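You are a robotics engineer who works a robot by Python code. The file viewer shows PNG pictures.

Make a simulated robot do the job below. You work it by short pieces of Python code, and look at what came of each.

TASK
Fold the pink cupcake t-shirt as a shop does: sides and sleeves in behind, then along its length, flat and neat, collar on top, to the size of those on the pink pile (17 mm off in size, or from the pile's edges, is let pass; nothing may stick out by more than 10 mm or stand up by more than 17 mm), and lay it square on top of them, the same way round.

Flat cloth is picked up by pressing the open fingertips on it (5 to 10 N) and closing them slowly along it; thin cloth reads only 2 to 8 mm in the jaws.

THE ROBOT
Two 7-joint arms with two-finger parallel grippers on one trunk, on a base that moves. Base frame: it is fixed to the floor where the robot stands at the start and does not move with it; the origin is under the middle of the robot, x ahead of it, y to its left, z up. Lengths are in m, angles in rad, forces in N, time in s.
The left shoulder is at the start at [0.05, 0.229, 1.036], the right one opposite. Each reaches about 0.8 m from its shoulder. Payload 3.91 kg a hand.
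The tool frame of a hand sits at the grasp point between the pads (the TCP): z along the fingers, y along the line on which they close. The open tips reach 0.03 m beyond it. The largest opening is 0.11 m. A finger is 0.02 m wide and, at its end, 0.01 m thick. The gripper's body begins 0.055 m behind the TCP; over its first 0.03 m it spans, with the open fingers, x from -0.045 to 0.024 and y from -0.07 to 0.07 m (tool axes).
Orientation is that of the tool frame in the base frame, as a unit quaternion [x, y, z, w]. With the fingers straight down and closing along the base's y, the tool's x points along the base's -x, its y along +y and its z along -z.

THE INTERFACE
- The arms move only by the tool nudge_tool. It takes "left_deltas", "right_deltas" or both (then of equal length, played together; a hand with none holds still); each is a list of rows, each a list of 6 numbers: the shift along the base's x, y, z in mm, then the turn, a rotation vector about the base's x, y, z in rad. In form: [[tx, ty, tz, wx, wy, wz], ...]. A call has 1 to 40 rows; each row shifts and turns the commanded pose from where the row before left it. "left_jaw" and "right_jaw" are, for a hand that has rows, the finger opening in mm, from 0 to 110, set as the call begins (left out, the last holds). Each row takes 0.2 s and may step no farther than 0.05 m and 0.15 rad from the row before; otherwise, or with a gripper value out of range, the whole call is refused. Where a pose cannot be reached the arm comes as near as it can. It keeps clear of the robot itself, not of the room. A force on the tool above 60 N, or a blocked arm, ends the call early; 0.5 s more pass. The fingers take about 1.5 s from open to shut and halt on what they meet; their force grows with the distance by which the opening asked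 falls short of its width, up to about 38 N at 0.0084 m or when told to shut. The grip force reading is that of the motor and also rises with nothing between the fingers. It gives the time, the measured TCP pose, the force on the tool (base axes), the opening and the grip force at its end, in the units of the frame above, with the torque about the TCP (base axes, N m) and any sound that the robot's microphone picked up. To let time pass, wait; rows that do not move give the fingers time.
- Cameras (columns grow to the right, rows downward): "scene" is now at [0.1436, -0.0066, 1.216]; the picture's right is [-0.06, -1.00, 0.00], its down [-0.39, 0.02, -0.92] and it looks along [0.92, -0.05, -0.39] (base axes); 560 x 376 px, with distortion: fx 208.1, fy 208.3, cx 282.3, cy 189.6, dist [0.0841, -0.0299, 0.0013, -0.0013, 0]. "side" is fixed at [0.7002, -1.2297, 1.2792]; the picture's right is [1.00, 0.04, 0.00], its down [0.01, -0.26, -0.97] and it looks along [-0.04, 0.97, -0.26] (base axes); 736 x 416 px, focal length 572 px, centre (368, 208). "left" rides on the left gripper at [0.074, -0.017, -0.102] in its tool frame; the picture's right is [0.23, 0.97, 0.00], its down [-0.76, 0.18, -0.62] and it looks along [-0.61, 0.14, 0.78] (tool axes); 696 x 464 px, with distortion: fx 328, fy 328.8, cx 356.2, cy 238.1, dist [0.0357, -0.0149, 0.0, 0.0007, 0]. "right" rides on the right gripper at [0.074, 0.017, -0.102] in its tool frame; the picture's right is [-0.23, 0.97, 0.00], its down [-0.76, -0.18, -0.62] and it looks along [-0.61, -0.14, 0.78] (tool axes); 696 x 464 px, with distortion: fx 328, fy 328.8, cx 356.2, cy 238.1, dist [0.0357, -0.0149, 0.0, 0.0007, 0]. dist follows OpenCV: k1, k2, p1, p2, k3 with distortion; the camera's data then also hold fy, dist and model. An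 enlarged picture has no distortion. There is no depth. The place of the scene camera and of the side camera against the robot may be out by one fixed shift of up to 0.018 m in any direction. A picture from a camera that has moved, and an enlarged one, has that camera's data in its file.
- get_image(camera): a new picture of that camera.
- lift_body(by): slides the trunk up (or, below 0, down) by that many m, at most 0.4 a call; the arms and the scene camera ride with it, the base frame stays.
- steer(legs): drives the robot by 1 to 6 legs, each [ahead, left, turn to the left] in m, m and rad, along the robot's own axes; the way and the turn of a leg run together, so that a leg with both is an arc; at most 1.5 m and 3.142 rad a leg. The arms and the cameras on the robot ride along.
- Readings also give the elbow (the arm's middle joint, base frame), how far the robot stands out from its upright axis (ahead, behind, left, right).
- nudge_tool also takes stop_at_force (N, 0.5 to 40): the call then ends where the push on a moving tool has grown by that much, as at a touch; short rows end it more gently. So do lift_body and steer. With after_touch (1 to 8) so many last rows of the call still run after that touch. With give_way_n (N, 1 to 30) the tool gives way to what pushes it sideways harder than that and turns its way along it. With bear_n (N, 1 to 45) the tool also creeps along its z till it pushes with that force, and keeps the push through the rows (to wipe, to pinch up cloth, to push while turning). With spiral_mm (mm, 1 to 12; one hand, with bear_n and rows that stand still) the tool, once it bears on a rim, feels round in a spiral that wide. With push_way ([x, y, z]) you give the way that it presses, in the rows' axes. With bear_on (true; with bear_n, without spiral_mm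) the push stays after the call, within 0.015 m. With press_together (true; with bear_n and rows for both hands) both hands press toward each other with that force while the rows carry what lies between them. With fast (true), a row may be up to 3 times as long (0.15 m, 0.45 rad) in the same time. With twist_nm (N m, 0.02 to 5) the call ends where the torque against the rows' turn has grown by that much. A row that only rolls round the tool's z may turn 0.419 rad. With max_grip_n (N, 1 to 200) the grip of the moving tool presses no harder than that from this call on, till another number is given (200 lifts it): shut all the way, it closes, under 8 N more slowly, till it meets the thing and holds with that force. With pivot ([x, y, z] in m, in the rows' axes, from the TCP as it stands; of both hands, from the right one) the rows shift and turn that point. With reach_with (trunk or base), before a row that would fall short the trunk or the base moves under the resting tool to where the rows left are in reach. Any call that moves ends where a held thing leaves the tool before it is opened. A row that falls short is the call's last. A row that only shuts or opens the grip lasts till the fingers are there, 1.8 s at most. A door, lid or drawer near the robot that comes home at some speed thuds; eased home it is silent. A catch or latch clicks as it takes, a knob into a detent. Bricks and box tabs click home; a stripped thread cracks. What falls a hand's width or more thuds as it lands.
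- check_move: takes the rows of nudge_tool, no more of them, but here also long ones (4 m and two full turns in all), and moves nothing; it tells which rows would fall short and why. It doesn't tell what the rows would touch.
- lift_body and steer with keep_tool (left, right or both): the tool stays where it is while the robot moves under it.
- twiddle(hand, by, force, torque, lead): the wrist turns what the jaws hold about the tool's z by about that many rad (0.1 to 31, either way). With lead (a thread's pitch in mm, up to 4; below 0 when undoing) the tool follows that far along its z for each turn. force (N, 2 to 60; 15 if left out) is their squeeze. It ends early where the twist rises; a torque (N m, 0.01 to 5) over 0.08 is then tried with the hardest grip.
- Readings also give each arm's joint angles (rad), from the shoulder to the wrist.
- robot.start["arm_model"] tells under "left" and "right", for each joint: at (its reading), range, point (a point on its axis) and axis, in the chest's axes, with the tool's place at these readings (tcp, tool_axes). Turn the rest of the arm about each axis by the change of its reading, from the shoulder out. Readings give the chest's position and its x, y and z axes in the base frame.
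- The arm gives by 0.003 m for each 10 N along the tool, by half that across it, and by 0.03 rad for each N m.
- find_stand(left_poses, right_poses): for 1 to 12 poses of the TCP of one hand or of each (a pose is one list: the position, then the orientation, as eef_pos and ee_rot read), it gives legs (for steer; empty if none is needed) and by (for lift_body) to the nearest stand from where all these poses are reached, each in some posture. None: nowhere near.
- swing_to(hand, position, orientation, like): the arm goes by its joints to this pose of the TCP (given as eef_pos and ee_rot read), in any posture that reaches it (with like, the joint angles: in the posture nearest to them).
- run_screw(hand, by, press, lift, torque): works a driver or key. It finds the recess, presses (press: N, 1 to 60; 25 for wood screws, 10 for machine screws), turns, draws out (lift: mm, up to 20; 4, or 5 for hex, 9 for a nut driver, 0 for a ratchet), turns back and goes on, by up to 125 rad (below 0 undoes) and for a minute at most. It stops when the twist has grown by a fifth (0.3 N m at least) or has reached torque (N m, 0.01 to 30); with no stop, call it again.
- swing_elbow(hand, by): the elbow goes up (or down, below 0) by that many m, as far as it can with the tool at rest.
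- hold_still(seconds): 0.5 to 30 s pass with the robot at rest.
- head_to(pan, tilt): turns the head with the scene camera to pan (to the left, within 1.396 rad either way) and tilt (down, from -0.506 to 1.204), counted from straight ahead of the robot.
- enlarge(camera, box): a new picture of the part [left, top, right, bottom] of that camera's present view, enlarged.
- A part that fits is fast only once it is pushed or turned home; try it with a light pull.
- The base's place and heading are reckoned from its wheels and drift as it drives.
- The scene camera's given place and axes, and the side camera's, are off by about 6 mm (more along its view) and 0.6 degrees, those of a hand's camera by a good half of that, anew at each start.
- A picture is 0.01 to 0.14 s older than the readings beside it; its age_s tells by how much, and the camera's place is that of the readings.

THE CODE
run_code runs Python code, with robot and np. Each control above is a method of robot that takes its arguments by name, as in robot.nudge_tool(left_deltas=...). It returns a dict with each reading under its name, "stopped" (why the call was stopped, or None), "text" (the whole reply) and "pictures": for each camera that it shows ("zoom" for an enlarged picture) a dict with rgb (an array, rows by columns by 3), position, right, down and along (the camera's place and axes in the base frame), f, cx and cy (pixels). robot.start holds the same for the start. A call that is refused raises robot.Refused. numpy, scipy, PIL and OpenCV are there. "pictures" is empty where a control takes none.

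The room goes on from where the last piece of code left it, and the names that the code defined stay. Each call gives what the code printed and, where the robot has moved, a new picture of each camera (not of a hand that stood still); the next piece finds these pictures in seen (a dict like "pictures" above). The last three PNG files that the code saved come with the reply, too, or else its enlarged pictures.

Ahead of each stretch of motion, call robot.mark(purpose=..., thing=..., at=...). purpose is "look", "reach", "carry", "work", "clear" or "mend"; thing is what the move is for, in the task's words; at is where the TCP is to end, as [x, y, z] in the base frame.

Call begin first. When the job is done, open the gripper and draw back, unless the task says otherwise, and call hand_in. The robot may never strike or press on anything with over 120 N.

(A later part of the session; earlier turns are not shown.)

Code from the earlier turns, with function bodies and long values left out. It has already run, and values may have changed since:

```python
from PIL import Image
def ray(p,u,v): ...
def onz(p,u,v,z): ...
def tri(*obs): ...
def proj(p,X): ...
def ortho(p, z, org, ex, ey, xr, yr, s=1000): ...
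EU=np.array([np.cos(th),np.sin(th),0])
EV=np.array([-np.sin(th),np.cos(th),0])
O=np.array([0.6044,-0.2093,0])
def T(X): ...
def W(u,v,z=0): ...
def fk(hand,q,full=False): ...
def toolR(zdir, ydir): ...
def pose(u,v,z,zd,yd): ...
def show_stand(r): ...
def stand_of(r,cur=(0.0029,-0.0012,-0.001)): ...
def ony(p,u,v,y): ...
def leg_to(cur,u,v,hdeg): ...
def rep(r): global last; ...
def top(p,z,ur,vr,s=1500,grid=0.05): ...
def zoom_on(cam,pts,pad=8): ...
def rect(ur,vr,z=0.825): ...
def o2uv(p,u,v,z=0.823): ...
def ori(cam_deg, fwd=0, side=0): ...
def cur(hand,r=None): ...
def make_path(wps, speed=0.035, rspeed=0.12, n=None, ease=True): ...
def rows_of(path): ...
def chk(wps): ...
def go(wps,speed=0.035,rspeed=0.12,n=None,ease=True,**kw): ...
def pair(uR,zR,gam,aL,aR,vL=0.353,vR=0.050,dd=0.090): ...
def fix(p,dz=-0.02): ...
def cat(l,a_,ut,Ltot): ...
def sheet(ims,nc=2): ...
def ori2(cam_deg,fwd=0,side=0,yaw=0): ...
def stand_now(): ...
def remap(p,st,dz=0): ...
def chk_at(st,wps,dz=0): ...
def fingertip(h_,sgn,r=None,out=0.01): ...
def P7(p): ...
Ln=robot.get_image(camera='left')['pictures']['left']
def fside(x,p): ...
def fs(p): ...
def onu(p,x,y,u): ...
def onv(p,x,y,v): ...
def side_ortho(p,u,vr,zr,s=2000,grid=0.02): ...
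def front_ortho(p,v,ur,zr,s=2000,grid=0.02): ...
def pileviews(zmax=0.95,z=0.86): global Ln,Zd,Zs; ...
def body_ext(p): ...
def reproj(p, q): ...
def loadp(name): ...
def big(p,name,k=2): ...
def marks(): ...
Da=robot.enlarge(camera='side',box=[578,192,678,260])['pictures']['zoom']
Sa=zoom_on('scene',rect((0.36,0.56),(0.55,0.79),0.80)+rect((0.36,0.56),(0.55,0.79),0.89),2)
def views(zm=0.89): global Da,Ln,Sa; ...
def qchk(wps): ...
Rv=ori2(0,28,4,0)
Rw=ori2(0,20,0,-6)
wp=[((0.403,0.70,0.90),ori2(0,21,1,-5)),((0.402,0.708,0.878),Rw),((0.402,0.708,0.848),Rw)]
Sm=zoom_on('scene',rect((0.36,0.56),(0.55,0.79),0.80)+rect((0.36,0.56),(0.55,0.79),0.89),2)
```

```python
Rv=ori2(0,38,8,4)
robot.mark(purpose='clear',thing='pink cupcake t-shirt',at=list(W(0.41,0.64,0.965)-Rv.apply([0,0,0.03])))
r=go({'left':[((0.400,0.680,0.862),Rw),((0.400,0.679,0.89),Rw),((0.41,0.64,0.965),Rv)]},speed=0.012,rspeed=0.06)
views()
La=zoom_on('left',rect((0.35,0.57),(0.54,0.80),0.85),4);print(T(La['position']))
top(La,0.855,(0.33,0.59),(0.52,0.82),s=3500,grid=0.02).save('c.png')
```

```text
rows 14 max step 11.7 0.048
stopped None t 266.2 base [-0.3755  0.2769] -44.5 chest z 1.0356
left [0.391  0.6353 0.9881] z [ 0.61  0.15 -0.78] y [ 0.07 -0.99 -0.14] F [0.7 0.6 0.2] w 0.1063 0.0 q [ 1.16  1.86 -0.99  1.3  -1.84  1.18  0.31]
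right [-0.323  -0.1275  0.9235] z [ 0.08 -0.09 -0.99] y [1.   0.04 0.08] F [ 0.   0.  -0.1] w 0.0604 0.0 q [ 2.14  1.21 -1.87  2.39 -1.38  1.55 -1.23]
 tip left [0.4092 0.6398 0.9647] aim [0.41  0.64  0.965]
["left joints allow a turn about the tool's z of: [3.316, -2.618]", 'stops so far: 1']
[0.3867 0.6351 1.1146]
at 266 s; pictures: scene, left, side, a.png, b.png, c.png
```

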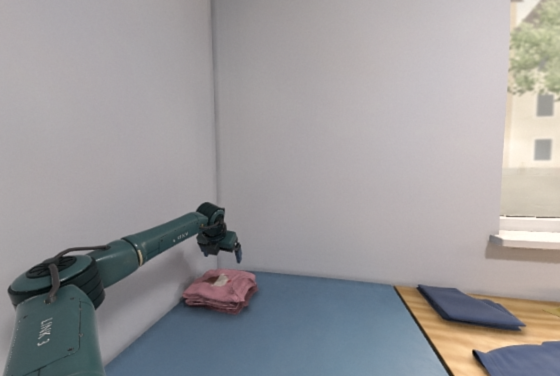

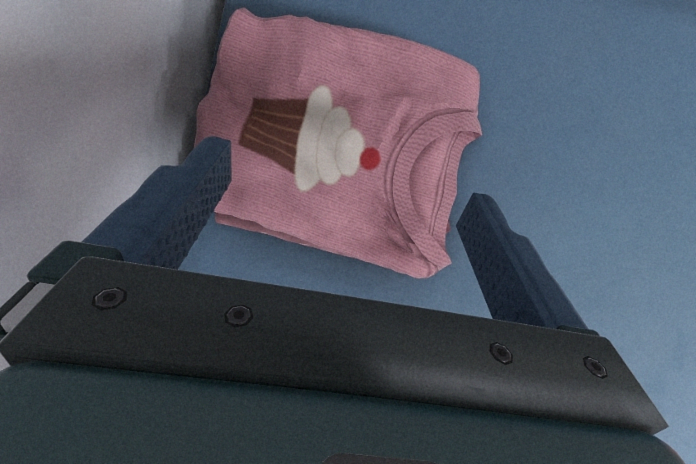

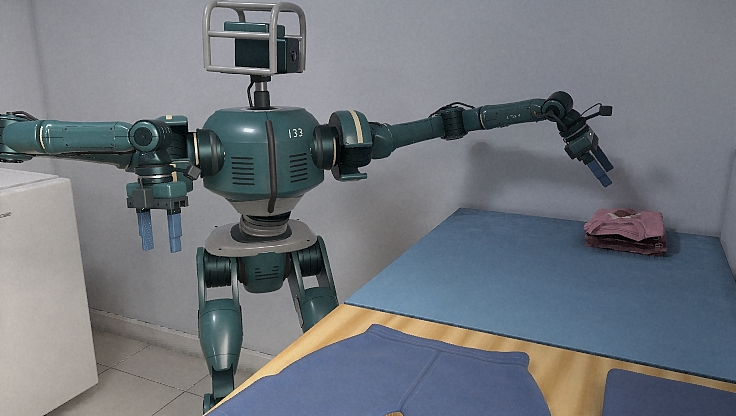

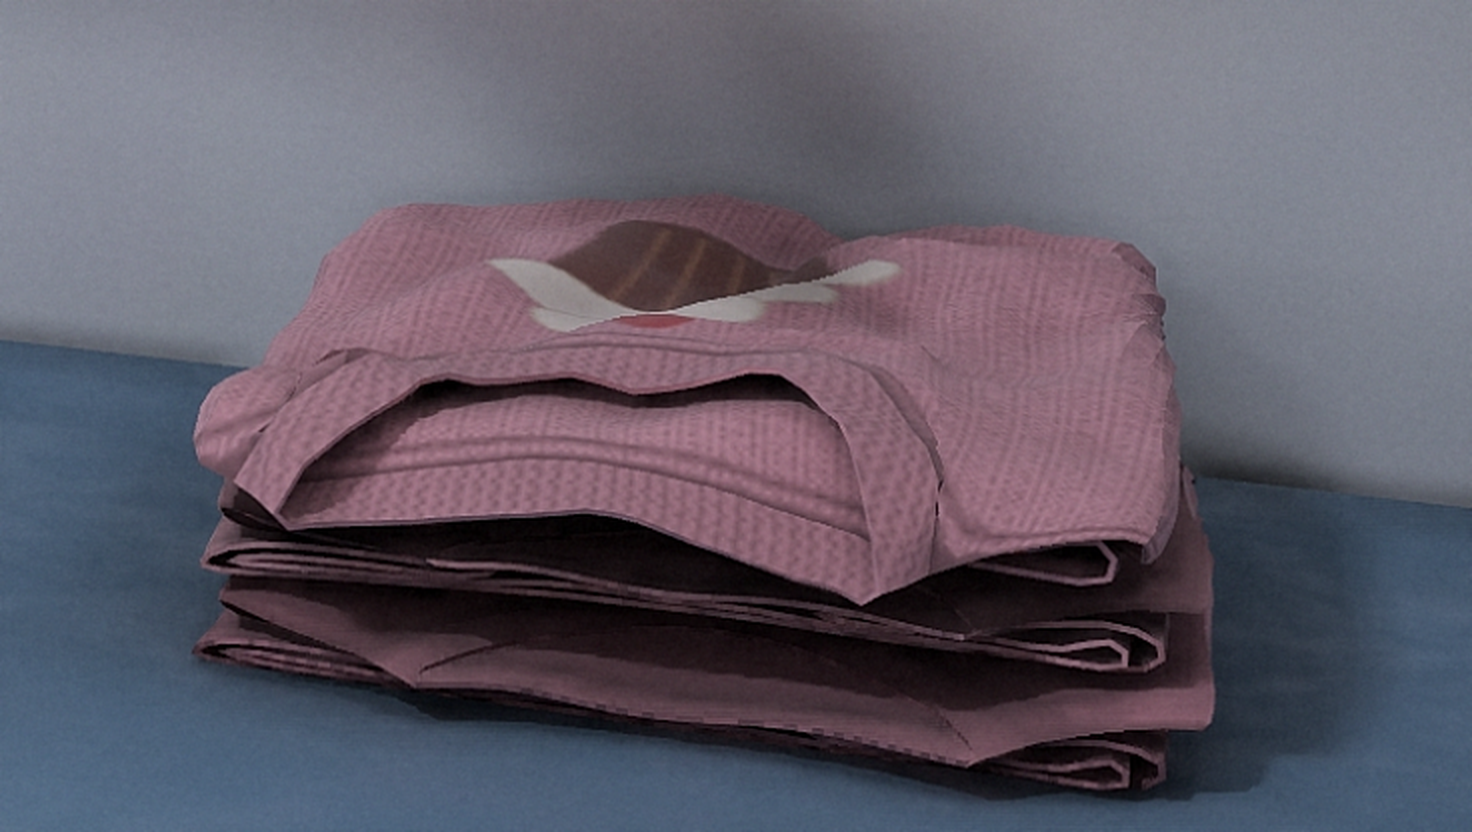

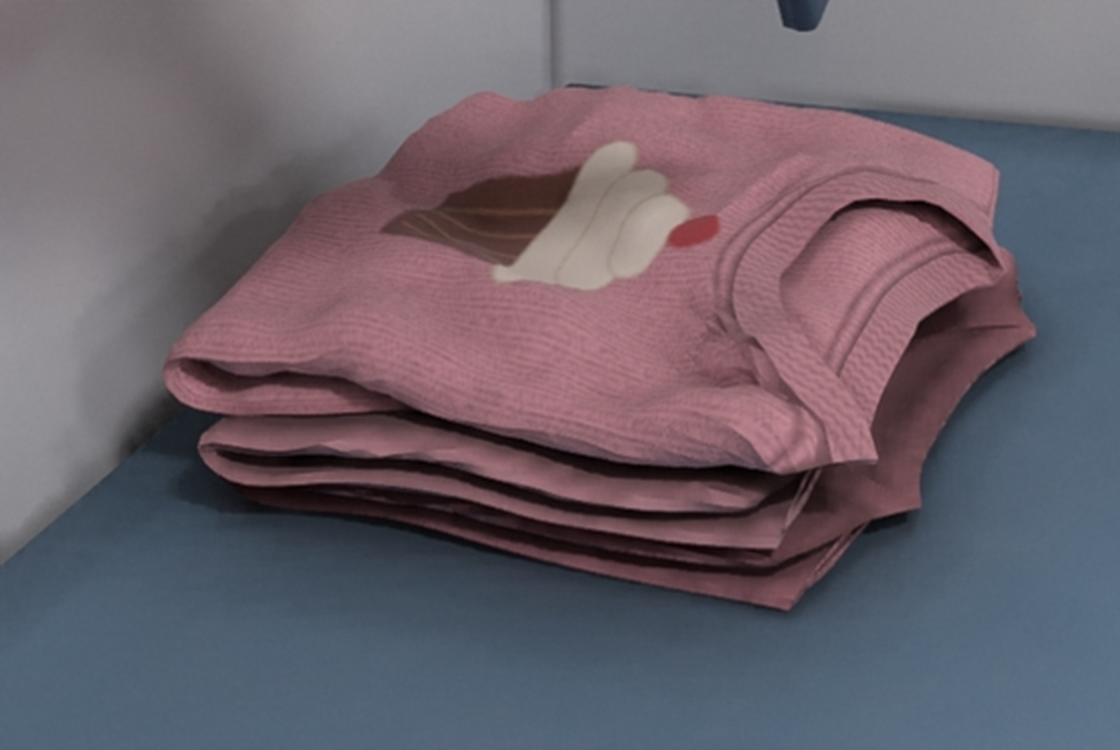

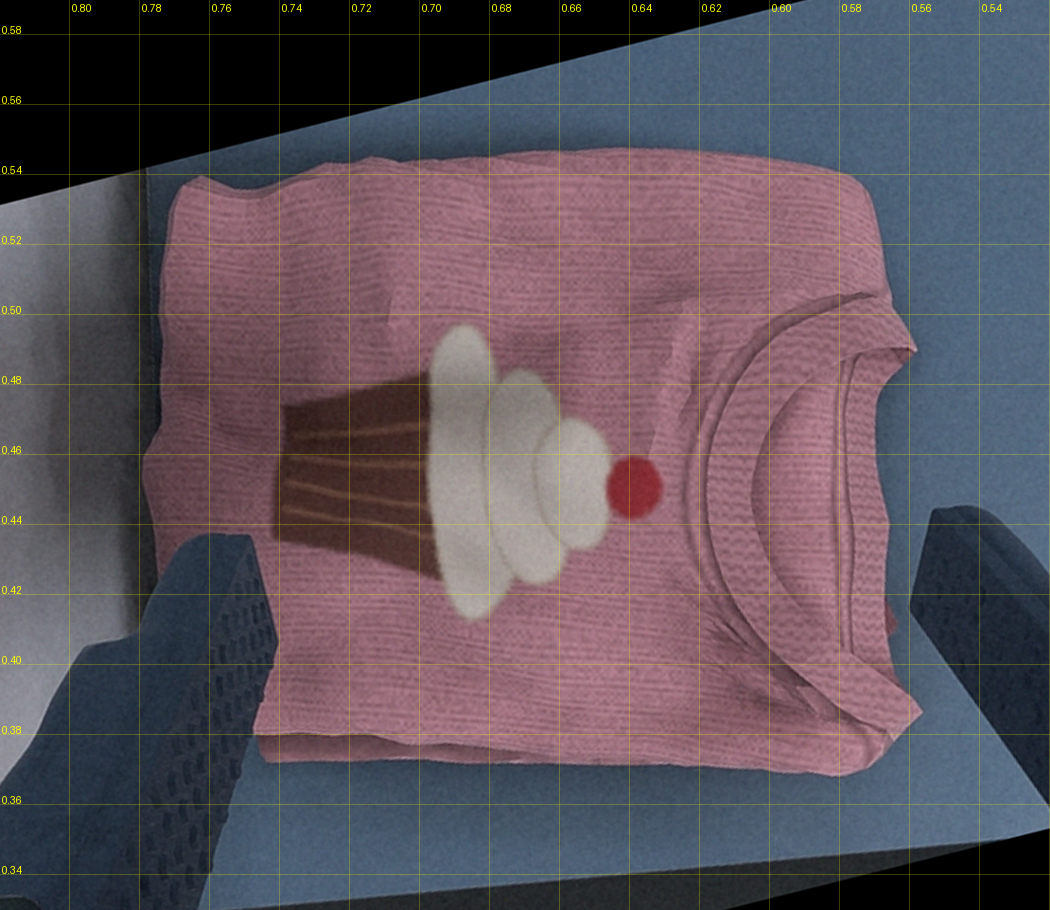

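```python
S=fix(Sa);D=fs(Da)
for nm,a,b in (('far tip',(1005,270),(863,604)),('near tip',(876,460),(286,530)),('near shoulder',(785,473),(196,445)),('far shoulder',(997,170),(1150,545)),('cherry',(694,231),(657,320)),('cream far',(620,142),(898,266)),('cream near',(494,272),(490,261)),('foot near',(380,231),(635,221)),('low near hem',(790,610),(192,652)),('top near hem',(775,549),(202,565)),('low near tip',(918,507),(415,687)),('low far tip',(1035,332),(968,765))):
    x,e=tri((S,a[0]/2,a[1]/2),(D,b[0]/2,b[1]/2));print(nm,np.round(T(x),4),np.round(e,4))
sheet([side_ortho(S,u,(0.53,0.81),(0.79,0.88),s=4500,grid=0.01) for u in (0.372,0.382)],1).save('a.png')
sheet([front_ortho(D,v,(0.34,0.58),(0.82,0.89),s=4500,grid=0.01) for v in (0.615,0.72,0.76)],1).save('b.png')
top(La,0.826,(0.35,0.43),(0.53,0.80),s=5000,grid=0.01).save('c.png')
```

```text
far tip [0.4964 0.5514 0.8387] [0. 0.]
near tip [0.3893 0.5511 0.8384] [0.0011 0.0011]
near shoulder [0.3684 0.569  0.8469] [0.0032 0.0032]
far shoulder [0.545  0.5719 0.8497] [0.0021 0.0021]
cherry [0.4513 0.6374 0.8667] [0.0027 0.0027]
cream far [0.4957 0.6865 0.871 ] [0.0031 0.0031]
cream near [0.4166 0.6856 0.8644] [0.0017 0.0017]
foot near [0.4426 0.7414 0.8609] [0.0038 0.0038]
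low near hem [0.3723 0.5697 0.8038] [0.0016 0.0016]
top near hem [0.372  0.5739 0.8211] [0.002 0.002]
low near tip [0.4165 0.5497 0.8091] [0.0013 0.0013]
low far tip [0.518  0.549  0.8083] [0.0011 0.0011]
at 266 s; pictures: a.png, b.png, c.png
```

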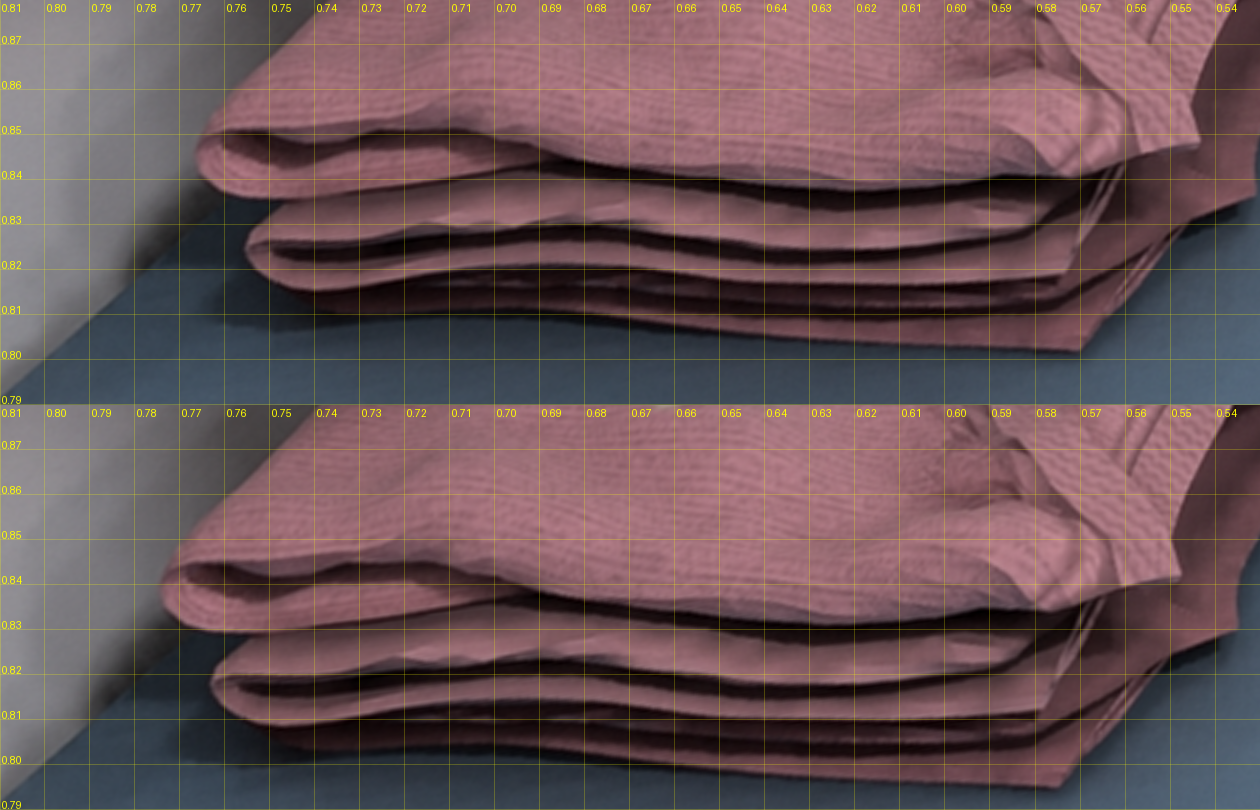

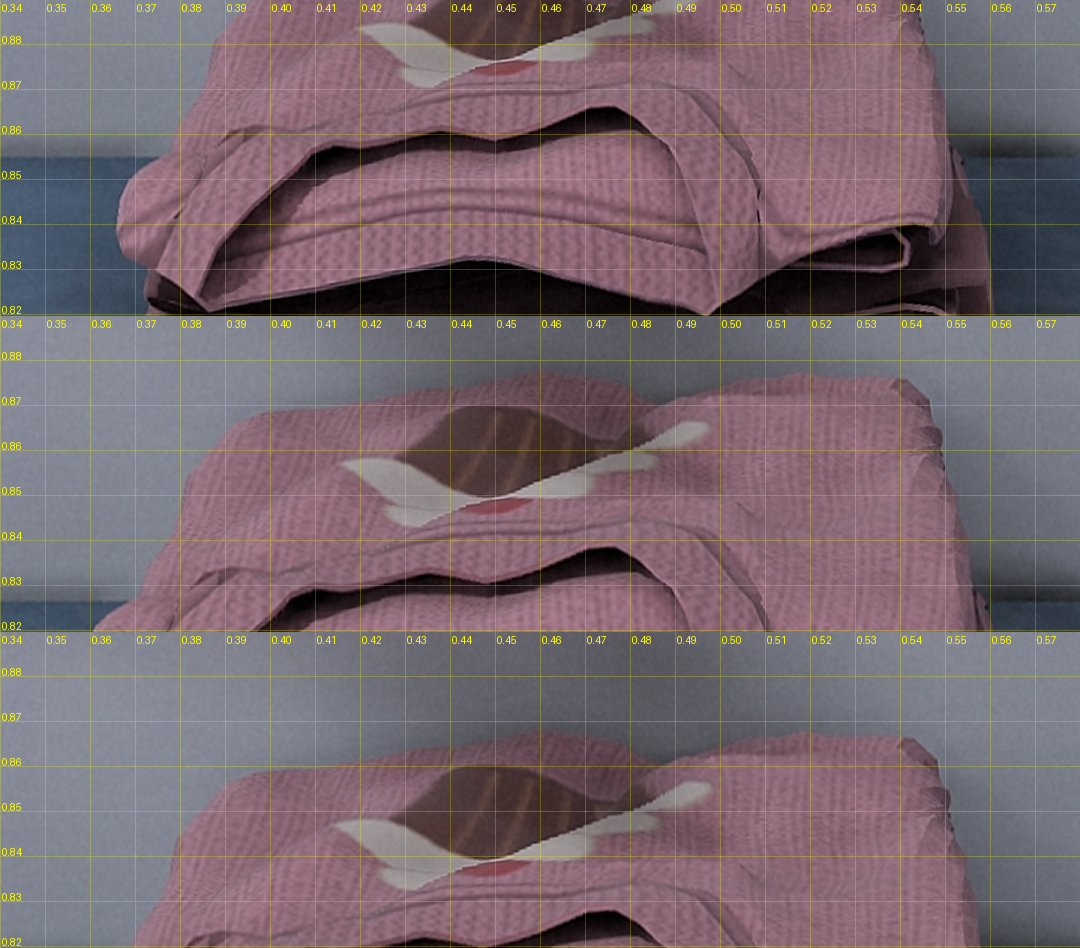

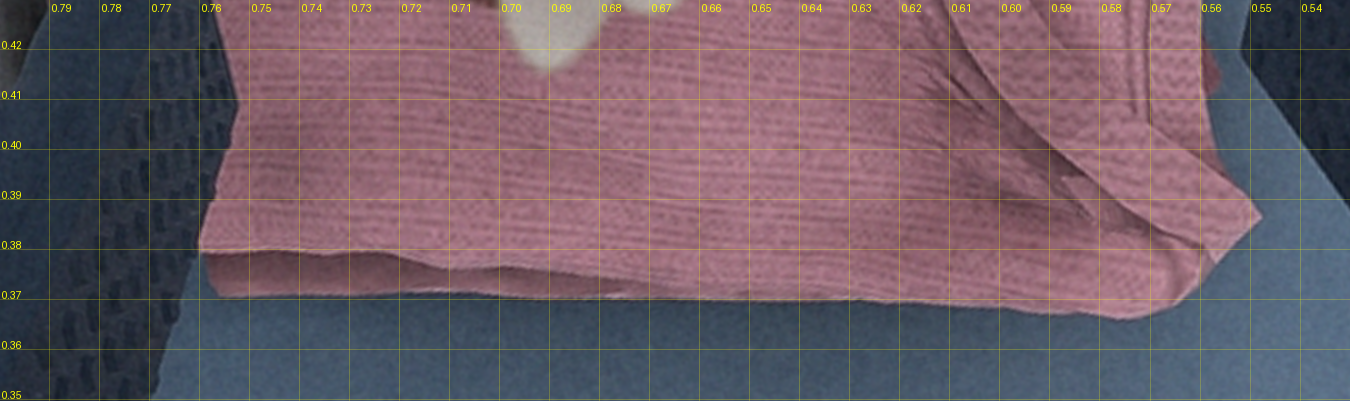

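```python
La_prev=La;print('elbow',T(last['left_elbow']))
Rv=ori2(0,46,16,8)
wp=[((0.33,0.53,1.01),Rv)]
print(qchk(wp))
robot.mark(purpose='clear',thing='pink cupcake t-shirt',at=list(W(0.33,0.53,1.01)-Rv.apply([0,0,0.03])))
r=go({'left':wp},speed=0.022,rspeed=0.06)
print('elbow',T(last['left_elbow']))
views()
La=zoom_on('left',rect((0.35,0.57),(0.53,0.80),0.85)+rect((0.35,0.57),(0.53,0.80),0.80),4);print(T(La['position']));big(La,'c.png')
```

```text
elbow [-0.0125  0.6631  1.074 ]
every row is in reach
rows 9 max step 20.6 0.028
stopped None t 268.4 base [-0.3755  0.2769] -44.5 chest z 1.035
left [0.3092 0.5212 1.0302] z [ 0.69  0.29 -0.67] y [ 0.13 -0.95 -0.27] F [0.6 0.3 0.1] w 0.1063 0.0 q [ 1.1   1.94 -0.85  1.91 -2.11  1.47  0.82]
right [-0.3229 -0.1274  0.9235] z [ 0.08 -0.09 -0.99] y [1.   0.04 0.08] F [ 0.2 -0.   0.1] w 0.0604 0.1 q [ 2.14  1.21 -1.87  2.39 -1.38  1.55 -1.23]
 tip left [0.3298 0.5299 1.0102] aim [0.33 0.53 1.01]
["left joints allow a turn about the tool's z of: [4.014, -2.269]", 'stops so far: 1']
elbow [-0.0313  0.6713  1.0898]
[0.2896 0.5011 1.1535]
at 268 s; pictures: scene, left, side, a.png, b.png, c.png
```

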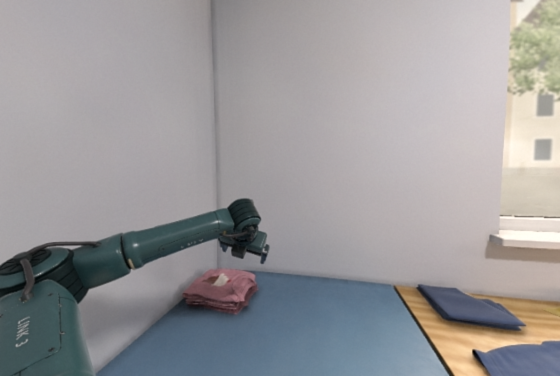

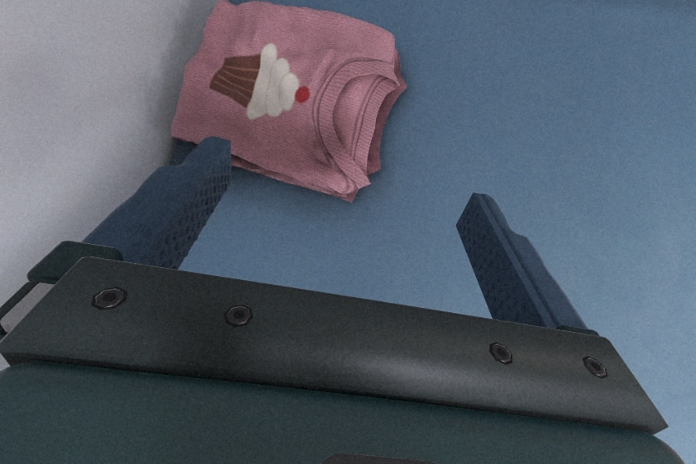

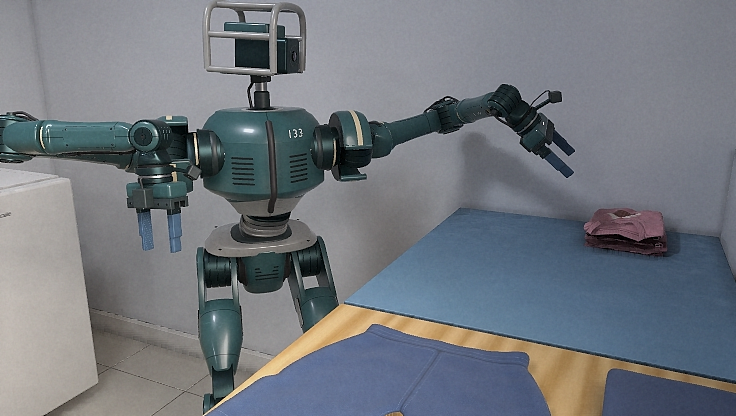

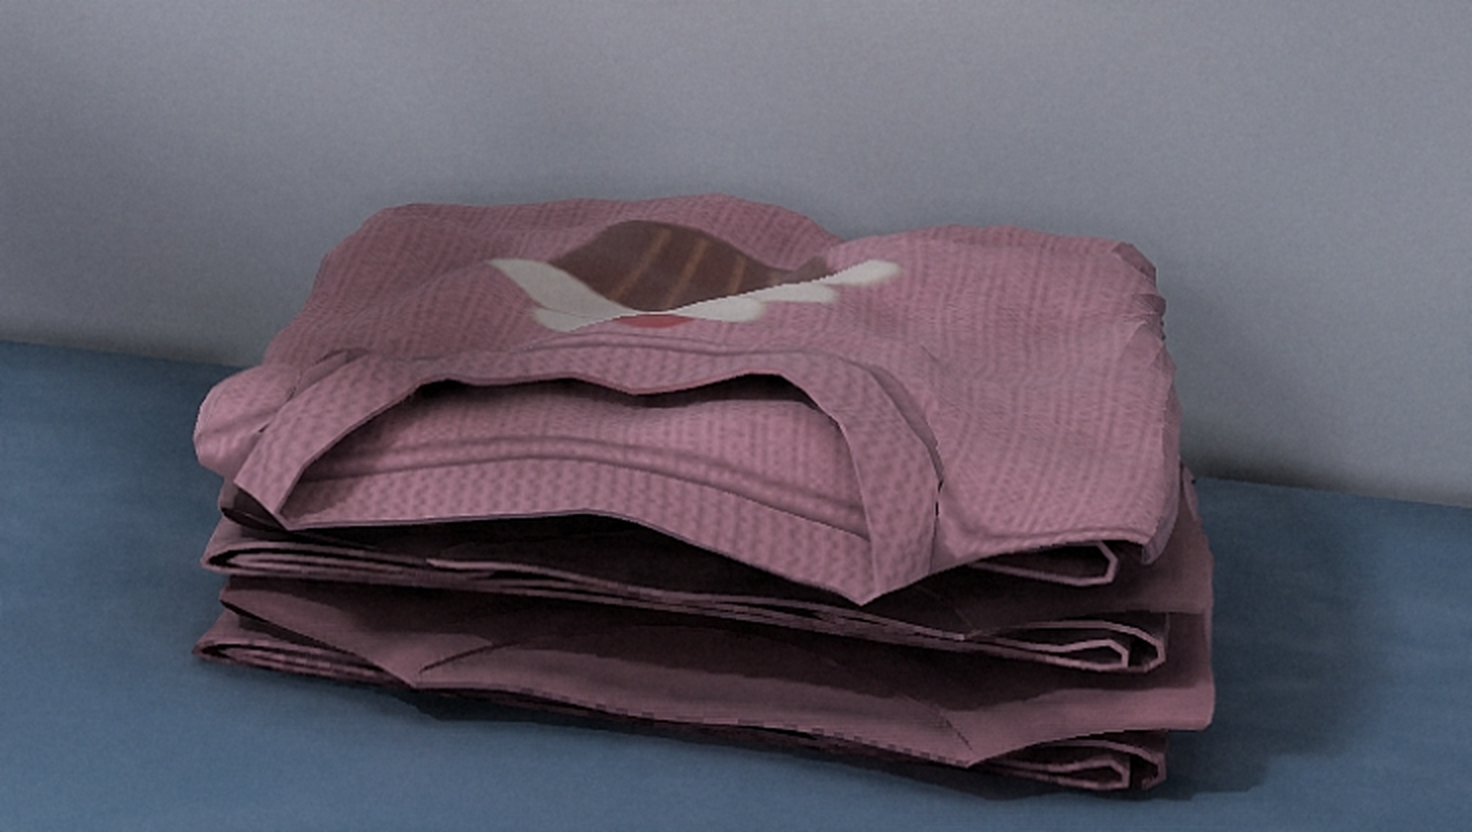

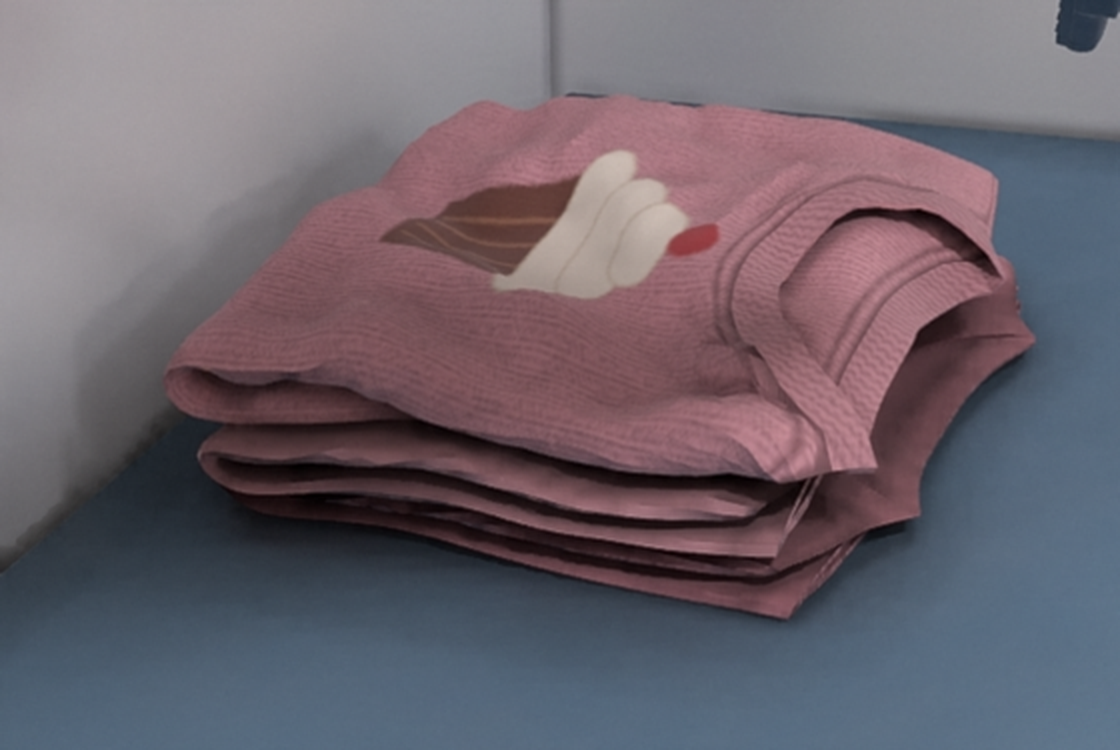

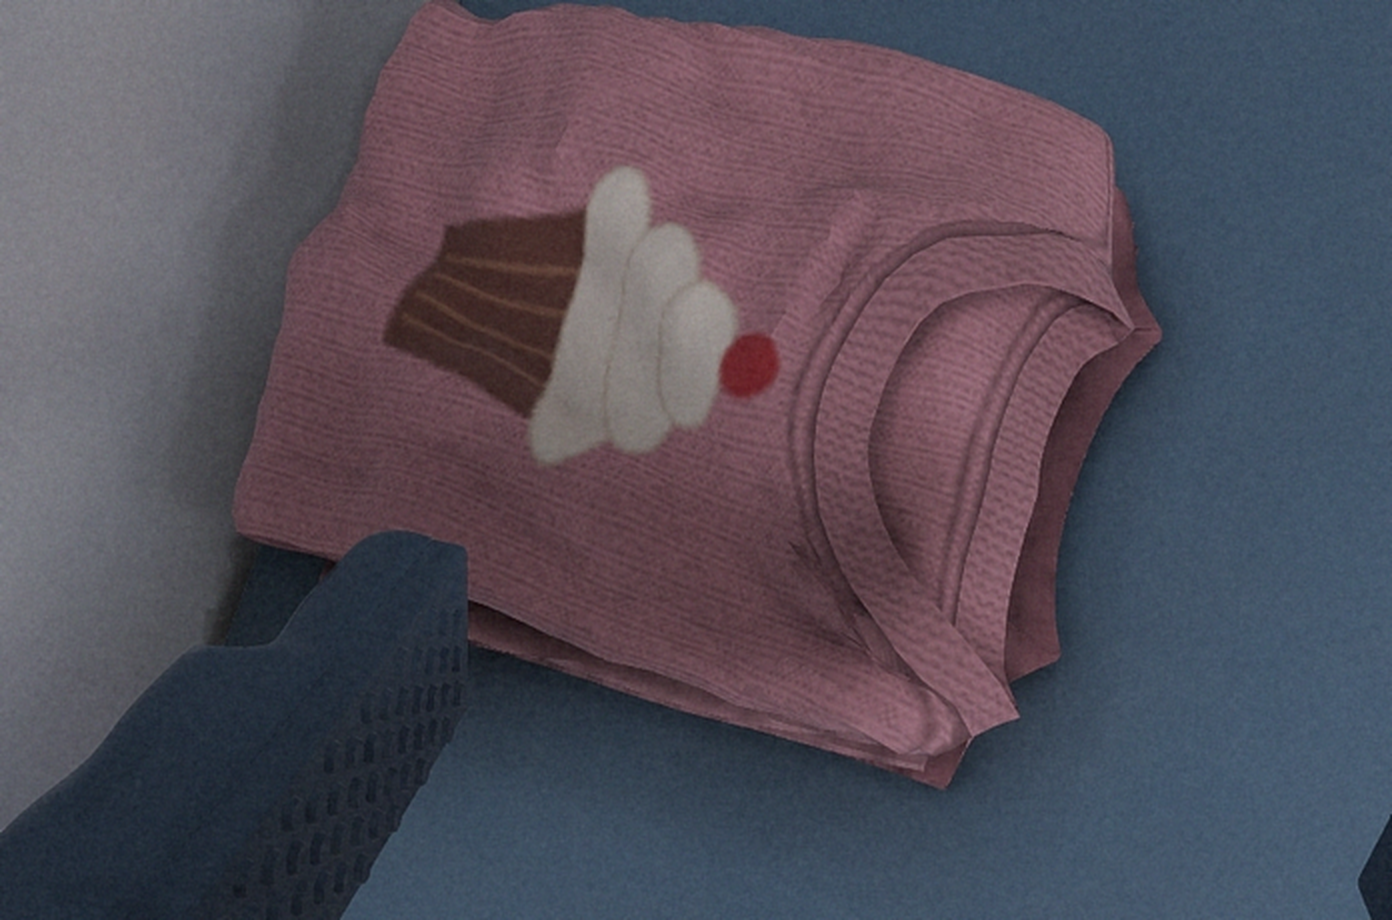

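```python
from scipy import ndimage as ndi
ur,vr,s_=(0.36,0.56),(0.54,0.79),2000
def g(p,z):
    im=ortho(p,z,O,EU,EV,ur,vr,s_).astype(np.float32).mean(2)
    return ndi.gaussian_filter(im,0.7)-ndi.gaussian_filter(im,5)
zs=np.arange(0.825,0.90,0.0005);C=[]
for z in zs:
    a=g(La_prev,z);b=g(La,z);f=lambda x:ndi.gaussian_filter(x,9)
    C.append(f(a*b)/np.sqrt(f(a*a)*f(b*b)+1e-6))
C=np.array(C);H=zs[C.argmax(0)];Q=C.max(0)
us=np.arange(0.385,0.545,0.015);vs=np.arange(0.765,0.565,-0.015)
print('      '+' '.join('%4d'%(v*1000) for v in vs));vals=[]
for u in us[::-1]:
    row=[]
    for v in vs:
        i,j=int((ur[1]-u)*s_),int((vr[1]-v)*s_)
        row.append('%4d'%round((H[i,j]-0.8)*1000) if Q[i,j]>0.45 else '   .')
        if Q[i,j]>0.45: vals.append(H[i,j])
    print('%.3f '%u+' '.join(row))
print(np.percentile(vals,[5,25,50,75,95,100]))
a=Image.fromarray(robot.start['pictures']['side']['rgb']);b=Image.fromarray(robot.get_image(camera='side')['pictures']['side']['rgb'])
sheet([a,b],1).save('a.png')
```

```text
765  750  735  720  705  690  674  659  644  629  614  599  584  569
0.535    .    .    .   64    .   77   82   86   61   61    .   54    .   52
0.520   57   56    .    .    .   63   83   59   92  100    .    .    .    .
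0.505   57   56    .    .    .    .    .    .    .    .    .    .   60    .
0.490    .    .    .    .    .   67   65   60    .   67   67   68    .    .
0.475    .   51   54   59   60   60   65   64   63   65   67   67    .   37
0.460    .    .   51   48   51   52    .   64   63   65   64   63    .   41
0.445    .   58   56   51   50   50   53   58   64   64   64   59   53    .
0.430    .    .   57   58   56   55   55   54    .    .   62   61   52   42
0.415    .    .    .   55    .   59   59    .    .    .   61   60    .   40
0.400    .    .    .    .   53   51    .    .    .   48    .   61   69   71
0.385    .    .    .    .    .   41   38   48   47   46    .   53   55   50
[0.8418 0.8529 0.859  0.8641 0.8804 0.9   ]
at 268 s; pictures: a.png
```

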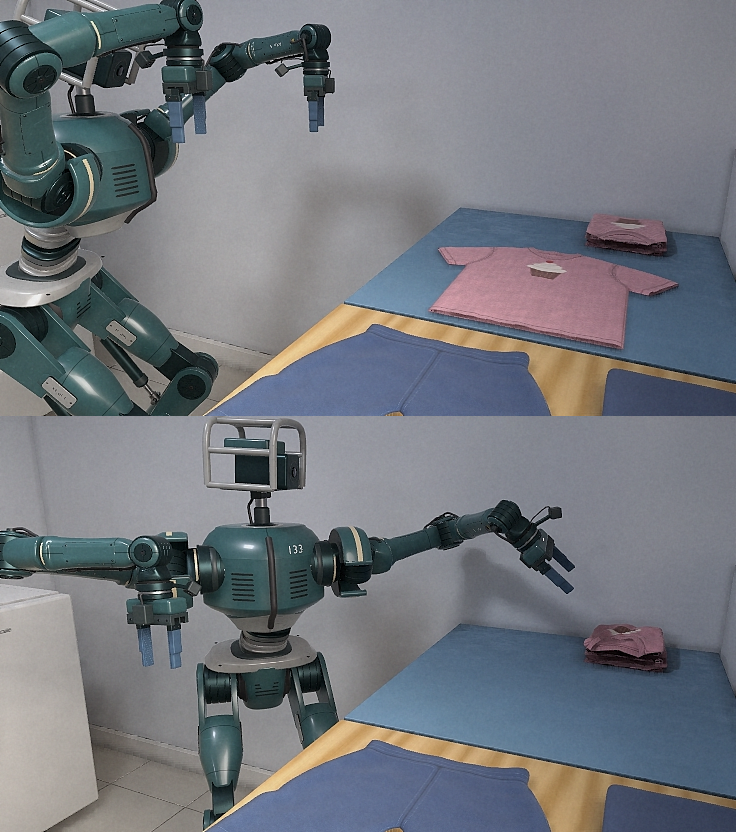

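Request:
hand_in()

```text
Handed in.
```

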